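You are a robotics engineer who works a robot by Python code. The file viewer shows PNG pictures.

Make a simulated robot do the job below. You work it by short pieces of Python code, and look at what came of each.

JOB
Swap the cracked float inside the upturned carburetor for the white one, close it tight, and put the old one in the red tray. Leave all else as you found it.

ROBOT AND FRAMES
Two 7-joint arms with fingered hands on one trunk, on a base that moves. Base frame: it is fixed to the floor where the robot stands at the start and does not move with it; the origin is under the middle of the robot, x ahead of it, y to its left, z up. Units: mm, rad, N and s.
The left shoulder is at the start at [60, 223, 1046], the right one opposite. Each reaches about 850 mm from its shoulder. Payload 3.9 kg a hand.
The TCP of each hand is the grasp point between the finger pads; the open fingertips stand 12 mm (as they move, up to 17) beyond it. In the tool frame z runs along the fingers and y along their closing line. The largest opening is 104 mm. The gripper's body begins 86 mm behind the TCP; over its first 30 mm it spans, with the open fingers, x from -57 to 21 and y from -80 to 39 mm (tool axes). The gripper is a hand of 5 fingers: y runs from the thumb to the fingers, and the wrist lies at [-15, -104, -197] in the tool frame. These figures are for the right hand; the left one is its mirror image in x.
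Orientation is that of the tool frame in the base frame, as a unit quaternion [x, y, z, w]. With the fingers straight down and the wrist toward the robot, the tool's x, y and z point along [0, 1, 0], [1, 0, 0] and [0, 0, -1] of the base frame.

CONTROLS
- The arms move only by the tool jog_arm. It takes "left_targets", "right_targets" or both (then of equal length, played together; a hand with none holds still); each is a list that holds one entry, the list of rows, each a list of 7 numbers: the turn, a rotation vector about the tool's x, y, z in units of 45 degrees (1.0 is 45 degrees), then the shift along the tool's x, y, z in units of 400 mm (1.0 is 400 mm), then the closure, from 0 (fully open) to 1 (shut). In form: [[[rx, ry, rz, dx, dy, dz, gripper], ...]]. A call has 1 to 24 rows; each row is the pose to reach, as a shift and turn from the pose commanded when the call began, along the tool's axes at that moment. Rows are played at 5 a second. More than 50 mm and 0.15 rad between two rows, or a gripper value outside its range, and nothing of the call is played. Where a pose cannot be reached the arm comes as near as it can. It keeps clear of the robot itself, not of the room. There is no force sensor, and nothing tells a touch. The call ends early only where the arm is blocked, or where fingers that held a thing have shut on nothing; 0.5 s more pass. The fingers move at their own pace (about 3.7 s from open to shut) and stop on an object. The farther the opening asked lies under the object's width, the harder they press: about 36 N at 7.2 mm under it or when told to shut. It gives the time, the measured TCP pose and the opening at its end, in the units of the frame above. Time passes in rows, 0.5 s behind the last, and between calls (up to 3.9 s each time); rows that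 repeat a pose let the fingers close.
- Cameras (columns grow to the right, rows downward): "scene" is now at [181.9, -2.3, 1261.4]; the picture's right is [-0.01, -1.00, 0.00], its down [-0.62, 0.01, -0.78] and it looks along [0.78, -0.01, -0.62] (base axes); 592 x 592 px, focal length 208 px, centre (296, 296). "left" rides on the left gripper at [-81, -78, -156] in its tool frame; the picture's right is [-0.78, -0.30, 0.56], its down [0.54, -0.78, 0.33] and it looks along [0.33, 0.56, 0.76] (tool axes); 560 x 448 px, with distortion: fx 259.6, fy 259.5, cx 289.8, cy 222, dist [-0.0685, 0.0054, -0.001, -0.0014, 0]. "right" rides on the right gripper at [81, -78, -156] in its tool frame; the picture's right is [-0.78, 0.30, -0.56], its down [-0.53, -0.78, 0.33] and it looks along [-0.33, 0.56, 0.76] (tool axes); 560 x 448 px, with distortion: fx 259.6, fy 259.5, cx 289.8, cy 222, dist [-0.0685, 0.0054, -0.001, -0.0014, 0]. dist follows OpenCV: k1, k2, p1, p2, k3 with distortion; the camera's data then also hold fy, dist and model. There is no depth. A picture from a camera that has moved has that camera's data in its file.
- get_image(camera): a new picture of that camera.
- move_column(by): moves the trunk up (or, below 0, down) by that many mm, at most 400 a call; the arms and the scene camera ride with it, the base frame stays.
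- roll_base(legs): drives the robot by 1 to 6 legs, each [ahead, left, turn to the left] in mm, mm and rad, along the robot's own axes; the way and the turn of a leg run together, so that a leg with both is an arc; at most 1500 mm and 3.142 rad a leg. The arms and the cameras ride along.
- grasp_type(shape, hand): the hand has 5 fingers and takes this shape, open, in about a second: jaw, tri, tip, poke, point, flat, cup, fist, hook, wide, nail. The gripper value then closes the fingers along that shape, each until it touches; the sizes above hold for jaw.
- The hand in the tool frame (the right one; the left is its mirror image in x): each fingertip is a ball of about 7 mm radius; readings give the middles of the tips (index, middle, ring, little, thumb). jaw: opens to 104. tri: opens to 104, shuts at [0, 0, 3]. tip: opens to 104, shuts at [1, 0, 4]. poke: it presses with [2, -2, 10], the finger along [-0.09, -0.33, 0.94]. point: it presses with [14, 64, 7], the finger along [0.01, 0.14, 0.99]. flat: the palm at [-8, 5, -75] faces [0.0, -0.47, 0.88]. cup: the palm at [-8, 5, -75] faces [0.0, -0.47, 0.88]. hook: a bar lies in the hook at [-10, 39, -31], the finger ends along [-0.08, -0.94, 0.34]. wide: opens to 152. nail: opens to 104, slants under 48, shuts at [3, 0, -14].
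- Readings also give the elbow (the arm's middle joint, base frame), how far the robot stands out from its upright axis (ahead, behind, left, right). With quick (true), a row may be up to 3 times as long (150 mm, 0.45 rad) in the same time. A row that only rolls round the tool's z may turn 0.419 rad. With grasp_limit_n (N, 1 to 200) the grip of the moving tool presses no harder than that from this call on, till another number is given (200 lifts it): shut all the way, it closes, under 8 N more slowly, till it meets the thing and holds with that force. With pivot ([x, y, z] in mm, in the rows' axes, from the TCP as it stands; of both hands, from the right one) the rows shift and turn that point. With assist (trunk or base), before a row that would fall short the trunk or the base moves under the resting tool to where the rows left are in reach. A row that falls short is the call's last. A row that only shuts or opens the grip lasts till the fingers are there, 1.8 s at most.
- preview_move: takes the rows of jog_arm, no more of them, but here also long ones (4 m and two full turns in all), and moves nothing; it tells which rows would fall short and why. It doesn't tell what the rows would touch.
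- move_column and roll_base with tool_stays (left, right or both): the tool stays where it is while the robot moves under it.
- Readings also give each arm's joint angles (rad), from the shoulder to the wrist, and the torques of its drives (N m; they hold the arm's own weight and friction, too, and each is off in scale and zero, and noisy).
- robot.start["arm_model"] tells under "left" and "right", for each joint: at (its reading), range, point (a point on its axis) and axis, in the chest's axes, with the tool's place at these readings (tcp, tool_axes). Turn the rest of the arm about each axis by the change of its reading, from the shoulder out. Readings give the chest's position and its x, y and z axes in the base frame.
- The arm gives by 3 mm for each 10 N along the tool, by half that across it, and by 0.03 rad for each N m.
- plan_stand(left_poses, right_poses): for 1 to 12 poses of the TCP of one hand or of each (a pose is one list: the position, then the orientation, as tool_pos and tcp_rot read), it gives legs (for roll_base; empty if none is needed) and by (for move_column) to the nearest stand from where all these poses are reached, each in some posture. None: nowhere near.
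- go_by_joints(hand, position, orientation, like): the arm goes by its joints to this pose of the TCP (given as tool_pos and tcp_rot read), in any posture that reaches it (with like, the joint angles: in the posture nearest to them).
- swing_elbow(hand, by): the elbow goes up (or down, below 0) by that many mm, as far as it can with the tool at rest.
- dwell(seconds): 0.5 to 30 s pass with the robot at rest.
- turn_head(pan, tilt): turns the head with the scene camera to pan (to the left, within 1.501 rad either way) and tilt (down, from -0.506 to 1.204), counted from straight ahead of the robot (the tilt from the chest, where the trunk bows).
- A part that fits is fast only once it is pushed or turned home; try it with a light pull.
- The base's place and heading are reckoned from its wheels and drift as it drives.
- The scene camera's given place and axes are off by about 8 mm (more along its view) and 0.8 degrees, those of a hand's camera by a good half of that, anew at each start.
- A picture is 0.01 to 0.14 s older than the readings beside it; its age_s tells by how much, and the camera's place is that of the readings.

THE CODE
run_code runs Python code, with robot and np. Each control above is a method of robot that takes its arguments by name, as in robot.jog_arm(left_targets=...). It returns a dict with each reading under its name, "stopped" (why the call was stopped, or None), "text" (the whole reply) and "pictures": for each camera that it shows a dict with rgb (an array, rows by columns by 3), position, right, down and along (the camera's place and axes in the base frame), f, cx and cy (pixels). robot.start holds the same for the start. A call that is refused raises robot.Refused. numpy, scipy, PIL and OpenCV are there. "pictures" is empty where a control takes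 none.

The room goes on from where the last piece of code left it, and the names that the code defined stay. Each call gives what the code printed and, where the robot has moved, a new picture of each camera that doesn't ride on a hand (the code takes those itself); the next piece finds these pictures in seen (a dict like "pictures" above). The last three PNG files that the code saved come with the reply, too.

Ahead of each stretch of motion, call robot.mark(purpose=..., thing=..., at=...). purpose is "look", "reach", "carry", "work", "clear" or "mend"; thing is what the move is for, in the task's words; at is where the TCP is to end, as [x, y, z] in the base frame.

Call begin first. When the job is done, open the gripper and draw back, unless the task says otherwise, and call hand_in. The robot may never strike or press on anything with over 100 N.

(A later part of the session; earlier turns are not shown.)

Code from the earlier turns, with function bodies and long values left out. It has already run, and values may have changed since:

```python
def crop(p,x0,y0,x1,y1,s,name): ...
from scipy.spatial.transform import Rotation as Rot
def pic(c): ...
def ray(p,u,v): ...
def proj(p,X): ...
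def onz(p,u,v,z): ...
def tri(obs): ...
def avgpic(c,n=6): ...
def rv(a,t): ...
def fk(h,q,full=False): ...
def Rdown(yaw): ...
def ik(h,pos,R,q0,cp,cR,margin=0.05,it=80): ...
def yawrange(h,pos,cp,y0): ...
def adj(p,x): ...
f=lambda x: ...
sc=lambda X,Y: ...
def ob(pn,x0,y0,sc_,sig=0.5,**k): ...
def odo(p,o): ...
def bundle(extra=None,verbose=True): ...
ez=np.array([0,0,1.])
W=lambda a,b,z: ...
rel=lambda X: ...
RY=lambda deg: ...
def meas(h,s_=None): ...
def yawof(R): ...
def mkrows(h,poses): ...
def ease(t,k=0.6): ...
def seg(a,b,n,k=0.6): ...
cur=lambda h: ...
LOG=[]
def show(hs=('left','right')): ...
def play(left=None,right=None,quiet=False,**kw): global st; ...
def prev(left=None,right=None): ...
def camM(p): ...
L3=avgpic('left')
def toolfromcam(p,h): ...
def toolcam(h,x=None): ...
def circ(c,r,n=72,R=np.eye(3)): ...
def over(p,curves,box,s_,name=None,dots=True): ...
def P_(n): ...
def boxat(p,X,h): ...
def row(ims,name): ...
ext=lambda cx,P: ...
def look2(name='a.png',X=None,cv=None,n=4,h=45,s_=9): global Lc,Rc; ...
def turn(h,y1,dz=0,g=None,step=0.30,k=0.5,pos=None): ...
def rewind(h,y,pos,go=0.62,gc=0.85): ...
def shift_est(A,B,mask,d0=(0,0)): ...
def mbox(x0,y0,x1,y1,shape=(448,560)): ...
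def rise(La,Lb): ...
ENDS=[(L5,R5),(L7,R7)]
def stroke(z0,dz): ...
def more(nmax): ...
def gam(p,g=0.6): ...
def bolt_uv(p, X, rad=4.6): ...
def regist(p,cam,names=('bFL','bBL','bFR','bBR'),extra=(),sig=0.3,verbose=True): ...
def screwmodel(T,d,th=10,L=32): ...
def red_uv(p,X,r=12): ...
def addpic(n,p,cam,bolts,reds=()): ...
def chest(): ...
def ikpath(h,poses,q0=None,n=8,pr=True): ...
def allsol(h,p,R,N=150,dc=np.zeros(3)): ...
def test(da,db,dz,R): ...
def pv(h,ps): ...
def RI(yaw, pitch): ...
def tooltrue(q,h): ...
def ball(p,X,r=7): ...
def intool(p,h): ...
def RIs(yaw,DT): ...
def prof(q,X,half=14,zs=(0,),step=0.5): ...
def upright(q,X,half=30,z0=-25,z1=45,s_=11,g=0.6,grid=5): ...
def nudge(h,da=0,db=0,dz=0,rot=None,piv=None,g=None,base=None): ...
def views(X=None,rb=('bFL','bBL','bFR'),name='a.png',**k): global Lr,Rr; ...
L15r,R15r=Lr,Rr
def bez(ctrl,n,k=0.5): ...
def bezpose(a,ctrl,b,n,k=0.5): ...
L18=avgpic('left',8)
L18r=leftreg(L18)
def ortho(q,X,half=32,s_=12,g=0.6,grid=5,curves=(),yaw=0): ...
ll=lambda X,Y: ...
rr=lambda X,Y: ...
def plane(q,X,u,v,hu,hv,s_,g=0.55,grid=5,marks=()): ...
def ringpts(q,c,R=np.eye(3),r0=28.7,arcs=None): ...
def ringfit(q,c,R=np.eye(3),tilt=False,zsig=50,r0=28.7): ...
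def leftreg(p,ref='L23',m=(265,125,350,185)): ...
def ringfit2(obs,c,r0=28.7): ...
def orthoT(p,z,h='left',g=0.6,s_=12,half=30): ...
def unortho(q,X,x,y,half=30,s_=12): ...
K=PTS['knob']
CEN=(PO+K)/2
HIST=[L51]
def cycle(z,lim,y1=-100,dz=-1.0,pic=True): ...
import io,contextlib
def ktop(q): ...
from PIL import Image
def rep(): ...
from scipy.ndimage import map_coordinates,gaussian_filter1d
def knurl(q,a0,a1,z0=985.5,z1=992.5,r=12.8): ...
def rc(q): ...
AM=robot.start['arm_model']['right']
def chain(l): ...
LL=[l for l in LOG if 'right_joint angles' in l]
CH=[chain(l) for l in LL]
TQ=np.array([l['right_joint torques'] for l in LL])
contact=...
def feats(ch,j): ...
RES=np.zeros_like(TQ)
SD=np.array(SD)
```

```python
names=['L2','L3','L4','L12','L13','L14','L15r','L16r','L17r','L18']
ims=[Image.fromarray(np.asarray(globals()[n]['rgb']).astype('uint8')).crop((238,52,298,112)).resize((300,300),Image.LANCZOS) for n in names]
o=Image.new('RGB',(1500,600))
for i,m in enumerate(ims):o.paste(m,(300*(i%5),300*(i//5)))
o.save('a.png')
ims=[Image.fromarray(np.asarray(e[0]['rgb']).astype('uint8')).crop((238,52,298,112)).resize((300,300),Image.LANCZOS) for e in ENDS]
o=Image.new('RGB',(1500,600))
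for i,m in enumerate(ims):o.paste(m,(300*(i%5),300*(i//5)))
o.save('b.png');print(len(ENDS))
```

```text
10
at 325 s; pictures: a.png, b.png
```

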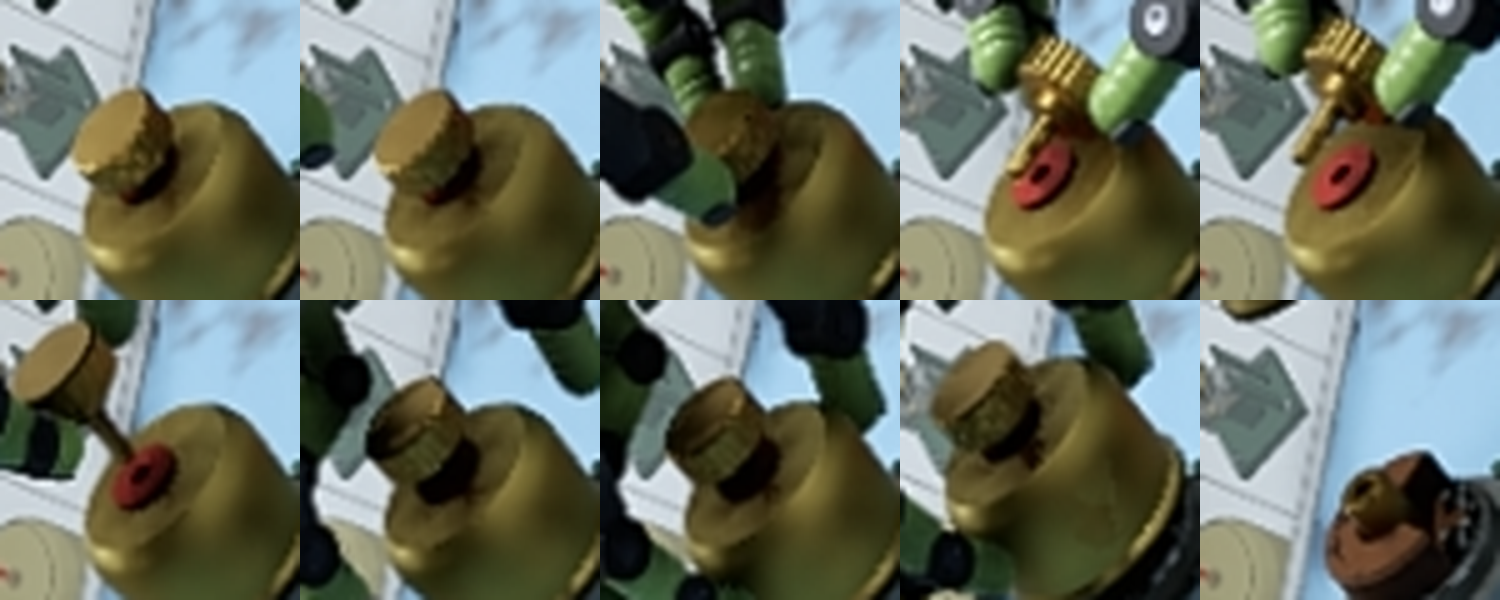

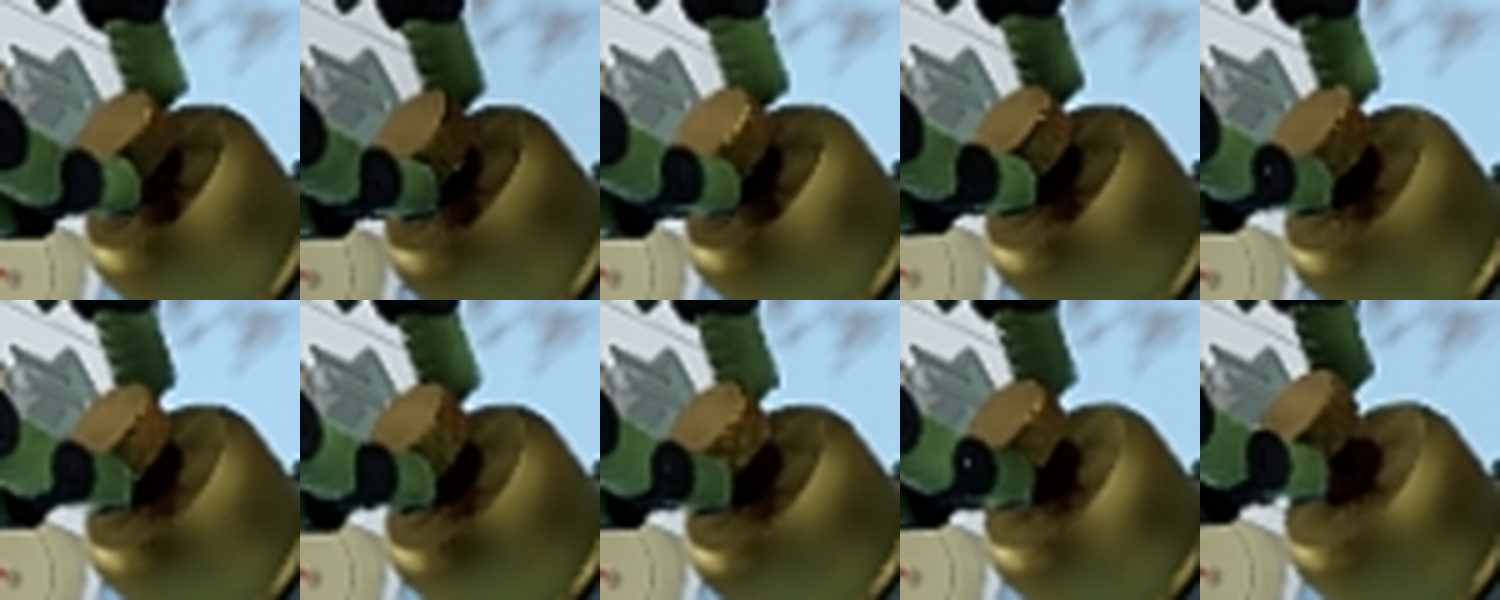

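```python
def oldtop(p):
    s0=shift_est(L18['rgb'],p['rgb'],mbox(305,125,352,190));q=dict(L18r);q['cx']=q['cx']+s0[0];q['cy']=q['cy']+s0[1];q['rgb']=p['rgb']
    with contextlib.redirect_stdout(io.StringIO()):
        I=upright(q,np.r_[CEN[:2],985],half=25,z0=-20,z1=30,s_=10);im=np.asarray(I).astype(float)
    cols=[c for c in range(210,291) if abs(c-250)>5]
    pr=im[:,cols,2].mean(1);i=30+np.argmax(pr[30:]<90);hi=pr[i-32:i-18].mean();lo=pr[i+18:i+32].mean();m=(hi+lo)/2
    i=i-18+np.argmax(pr[i-18:]<m);y=i-1+(pr[i-1]-m)/(pr[i-1]-pr[i])
    return round(float(y/10),2),round(float(hi)),round(float(lo)),I
for n in ('L2','L3','L15r','L16r'):print(n,oldtop(globals()[n])[:3])
print([oldtop(e[0])[:3] for e in ENDS])
row([oldtop(p)[3] for p in (L3,ENDS[8][0],L15r)],'a.png')
```

```text
L2 (26.75, 119, 53)
L3 (25.34, 112, 40)
Traceback (most recent call last):
  File "code109", line 9, in <module>
    for n in ('L2','L3','L15r','L16r'):print(n,oldtop(globals()[n])[:3])
                                               ~~~~~~^^^^^^^^^^^^^^
  File "code109", line 8, in oldtop
    return round(float(y/10),2),round(float(hi)),round(float(lo)),I
                                ~~~~~^^^^^^^^^^^
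ValueError: cannot convert float NaN to integer
at 325 s; pictures: none, as the robot has not moved
```

```python
def oldprof(p):
    s0=shift_est(L18['rgb'],p['rgb'],mbox(305,125,352,190));q=dict(L18r);q['cx']=q['cx']+s0[0];q['cy']=q['cy']+s0[1];q['rgb']=p['rgb']
    with contextlib.redirect_stdout(io.StringIO()):
        I=upright(q,np.r_[CEN[:2],985],half=25,z0=-20,z1=30,s_=10);im=np.asarray(I).astype(float)
    cols=[c for c in range(210,291) if abs(c-250)>5]
    pr=(im[:,cols,0]-im[:,cols,2]).mean(1)
    i=30+np.argmax(pr[30:]>25);lo=pr[i-30:i-18].mean();hi=pr[i+25:i+45].mean();m=(lo+hi)/2
    i=i-18+np.argmax(pr[i-18:]>m);y=i-1+(m-pr[i-1])/(pr[i]-pr[i-1])
    pb=im[:,cols,2].mean(1);gr=gaussian_filter1d(pb,4,order=1);a=int(y)-20;w=np.clip(-gr[a:a+41],0,None)**2;yb=a+(w*np.arange(41)).sum()/w.sum()
    return round(float(y/10),2),round(float(yb/10),2),I
for n in ('L2','L3','L15r','L16r'):print(n,oldprof(globals()[n])[:2])
print([oldprof(e[0])[:2] for e in ENDS])
row([oldprof(p)[2] for p in (L3,ENDS[8][0],L15r)],'a.png')
```

```text
L2 (13.82, 14.82)
L3 (13.25, 13.44)
L15r (10.84, 10.23)
L16r (10.88, 10.26)
[(13.79, 13.57), (13.38, 13.25), (12.89, 12.9), (12.59, 12.54), (12.15, 12.15), (11.62, 11.71), (11.15, 11.17), (10.69, 10.61), (10.46, 10.35), (7.75, 7.86)]
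at 325 s; pictures: a.png
```

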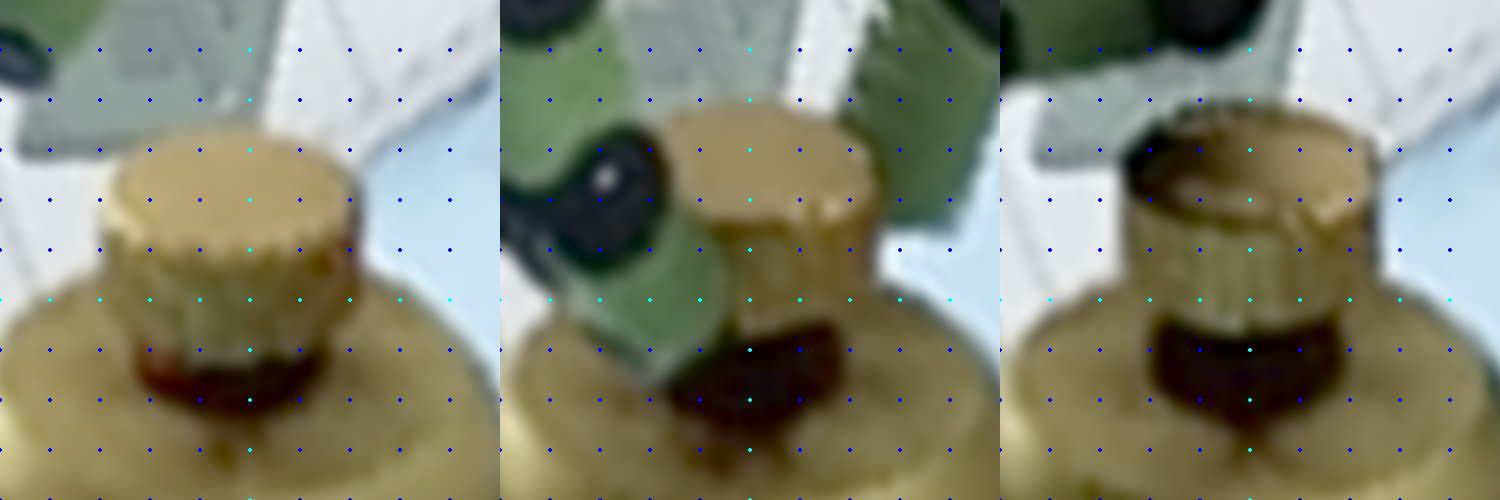

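```python
end=W(-70,-170,1070)
robot.mark(purpose='clear',thing='thumb screw of the closed carburetor',at=end.tolist())
a=cur('right');b=(a[0],a[1],0.55)
c=(end,RY(20),0.3)
ps=[b]
for i in range(1,13):
    t=ease(i/12,0.6);P0,P1,P2,P3=a[0],a[0]+55*ez,W(-5,-15,1070),end
    pos=(1-t)**3*P0+3*t*(1-t)**2*P1+3*t*t*(1-t)*P2+t**3*P3
    ps.append((pos,RY(11+9*t),0.55-0.35*t))
r=pv('right',ps);print(r)
if 'every row' in r: play(right=ps)
LF=avgpic('left',12);RF=avgpic('right',12);SF=avgpic('scene',8)
Image.fromarray(np.asarray(LF['rgb']).astype('uint8')).crop((195,25,365,195)).resize((1020,1020),Image.LANCZOS).save('a.png')
Image.fromarray(np.asarray(RF['rgb']).astype('uint8')).resize((1400,1120),Image.LANCZOS).save('b.png')
Image.fromarray(np.asarray(SF['rgb']).astype('uint8')).crop((230,250,530,450)).resize((1350,900),Image.LANCZOS).save('c.png')
```

```text
every row is in reach
right t 329.0 rel [ -71.8 -171.6 1069.5] yaw 19.9 meas-cmd [-1.8 -1.6 -0.5] [ 0.     0.    -0.002] w 81.7 stopped None
   q [2.47, 1.018, -1.613, 2.117, -1.401, 1.401, -2.328] tq [10.9, -6.36, 7.29, -3.69, -0.36, -0.28, 0.17]
   tips [[9.2, 48.4, 4.2], [-9.2, 48.1, 3.7], [-25.5, -6.9, -55.8], [-36.0, -8.0, -62.3], [-0.3, -49.5, 3.5]]
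at 329 s; pictures: scene, a.png, b.png, c.png
```

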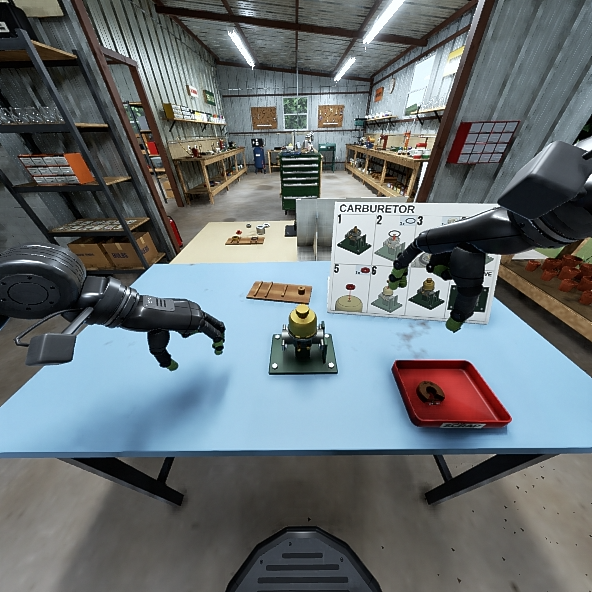

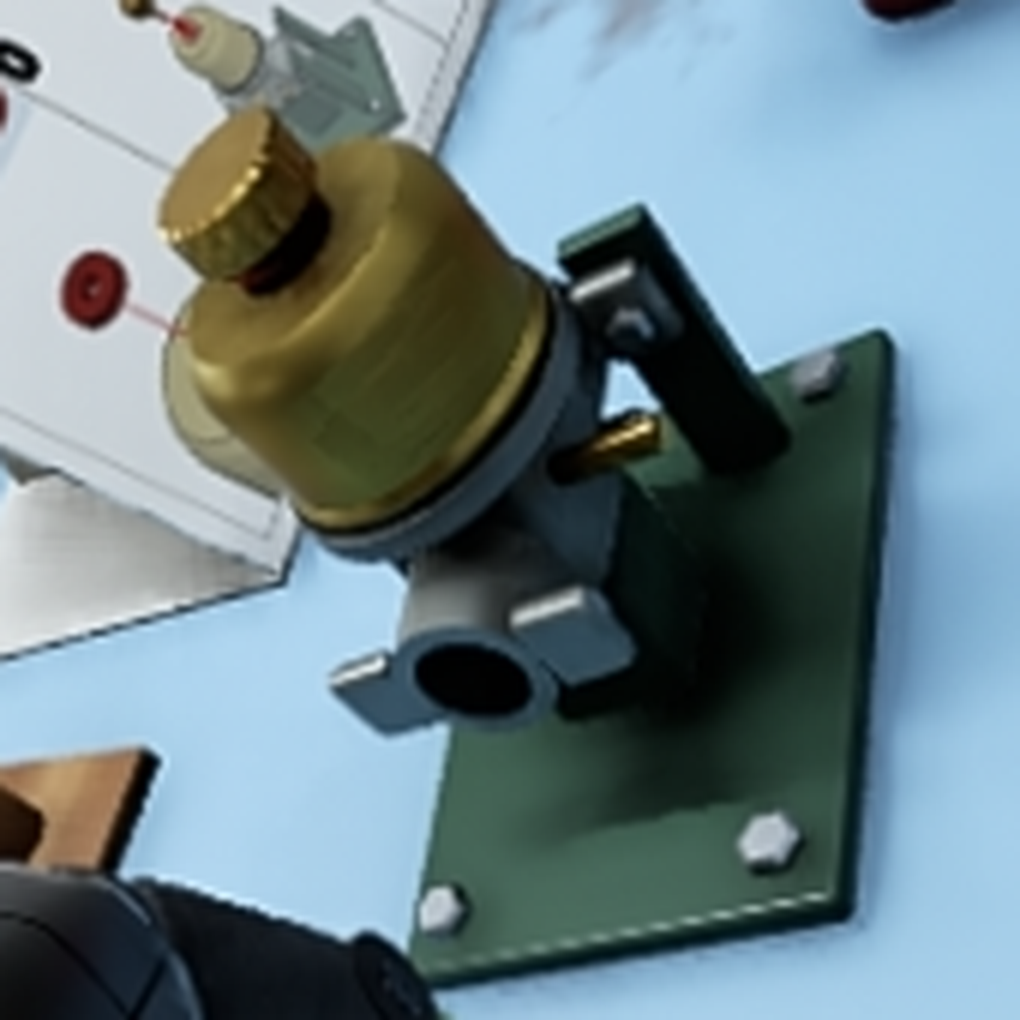

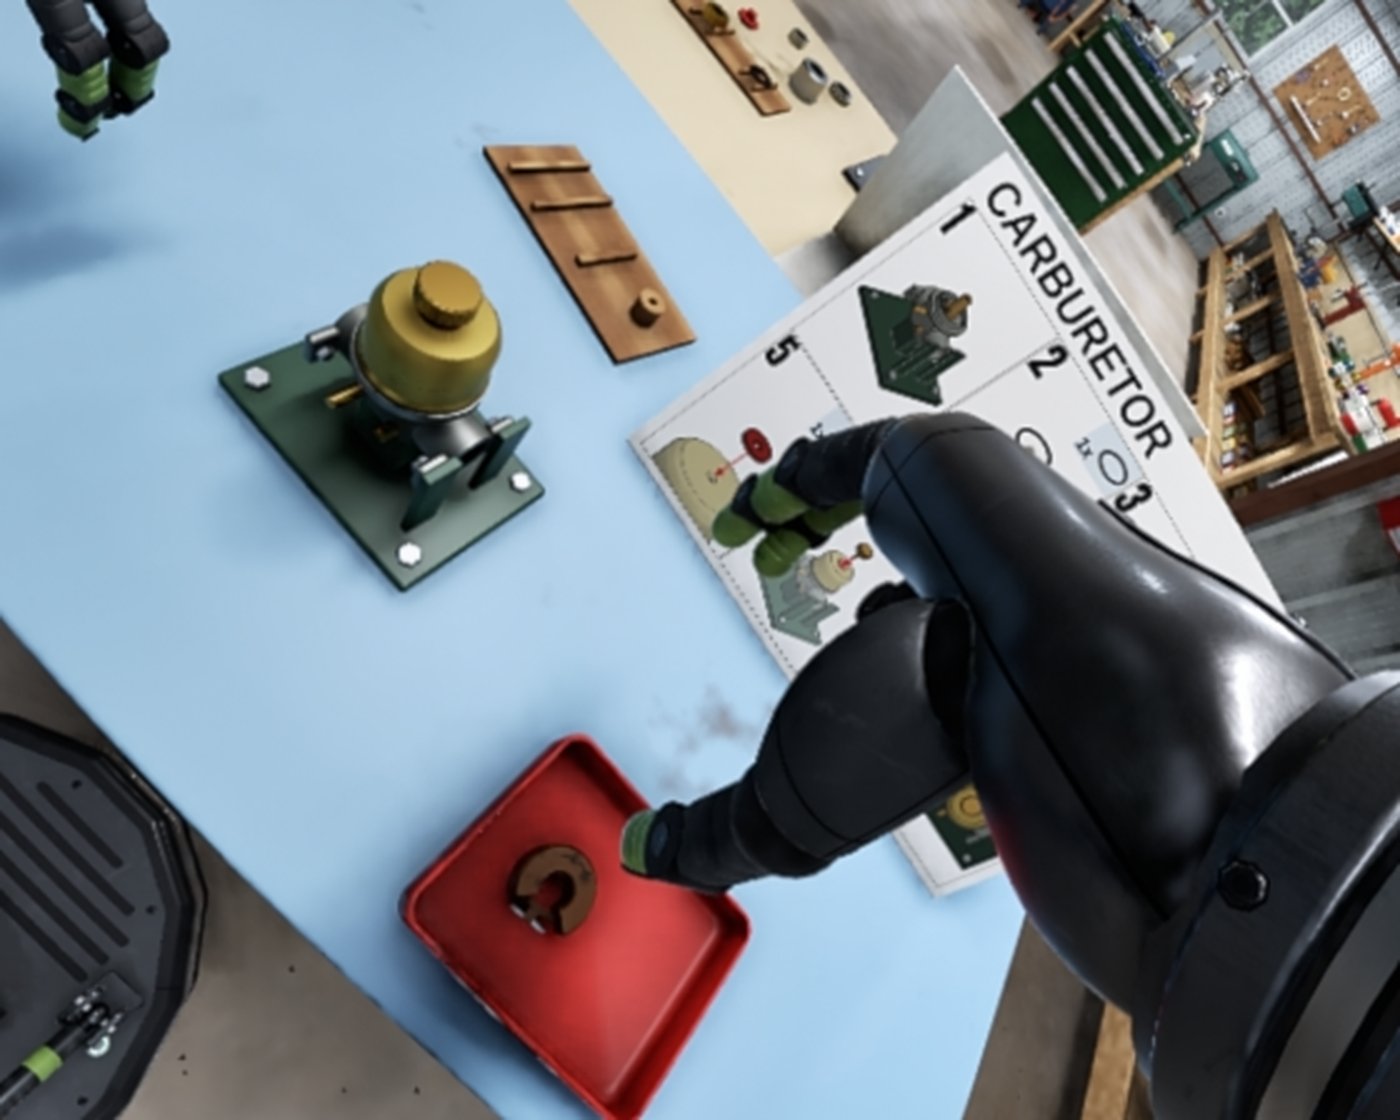

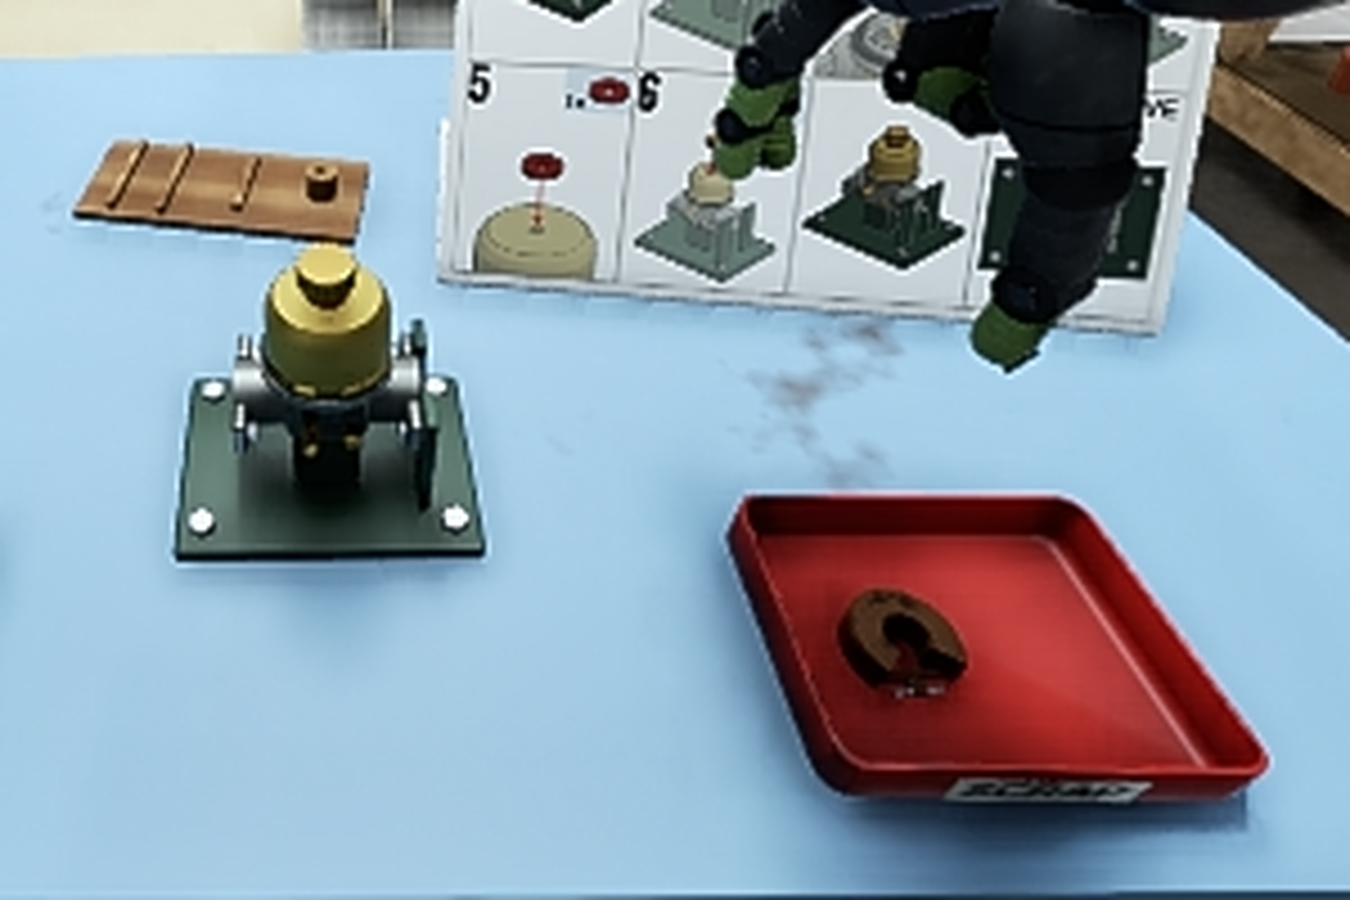

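```python
LFr=leftreg(LF,'L40',(260,130,345,190));print(ktop(LFr),ktop(HIST[-1]),ktop(HIST[0]))
row([upright(q,np.r_[CEN[:2],985],half=20,z0=-15,z1=20,s_=16) for q in (HIST[-1],LFr)],'b.png')
```

```text
(np.float64(15.68), np.float64(41.6), np.float64(25.91)) (np.float64(15.88), np.float64(41.86), np.float64(25.98)) (np.float64(11.9), np.float64(41.99), np.float64(30.09))
picture right is (a,b)= -0.79 -0.61
picture right is (a,b)= -0.79 -0.61
at 329 s; pictures: b.png
```

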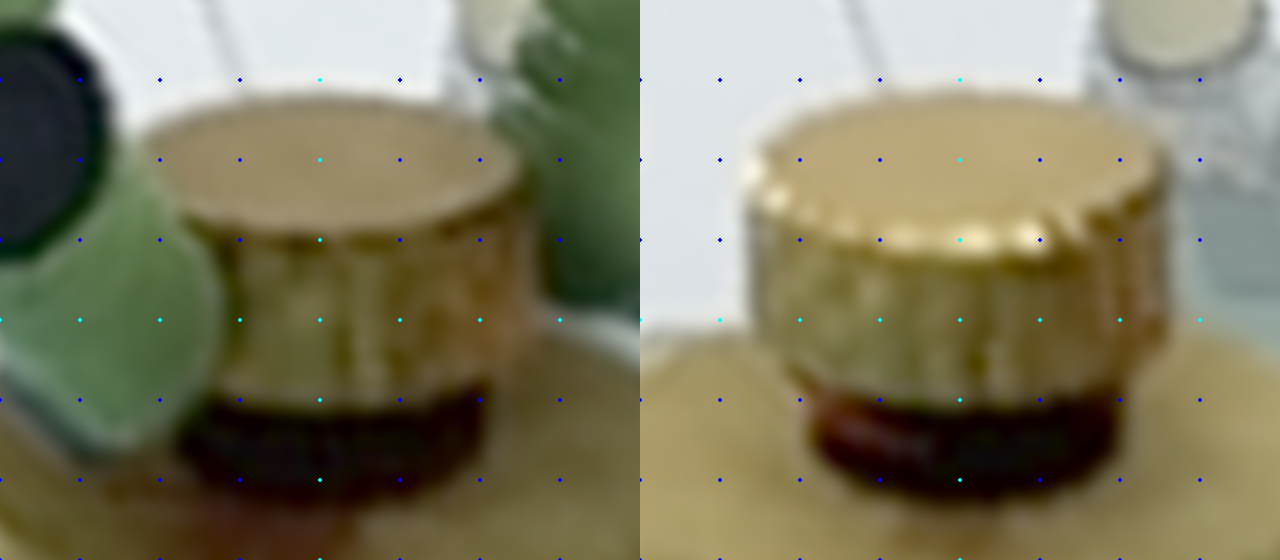

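Request:
hand_in()

```text
Handed in.
```

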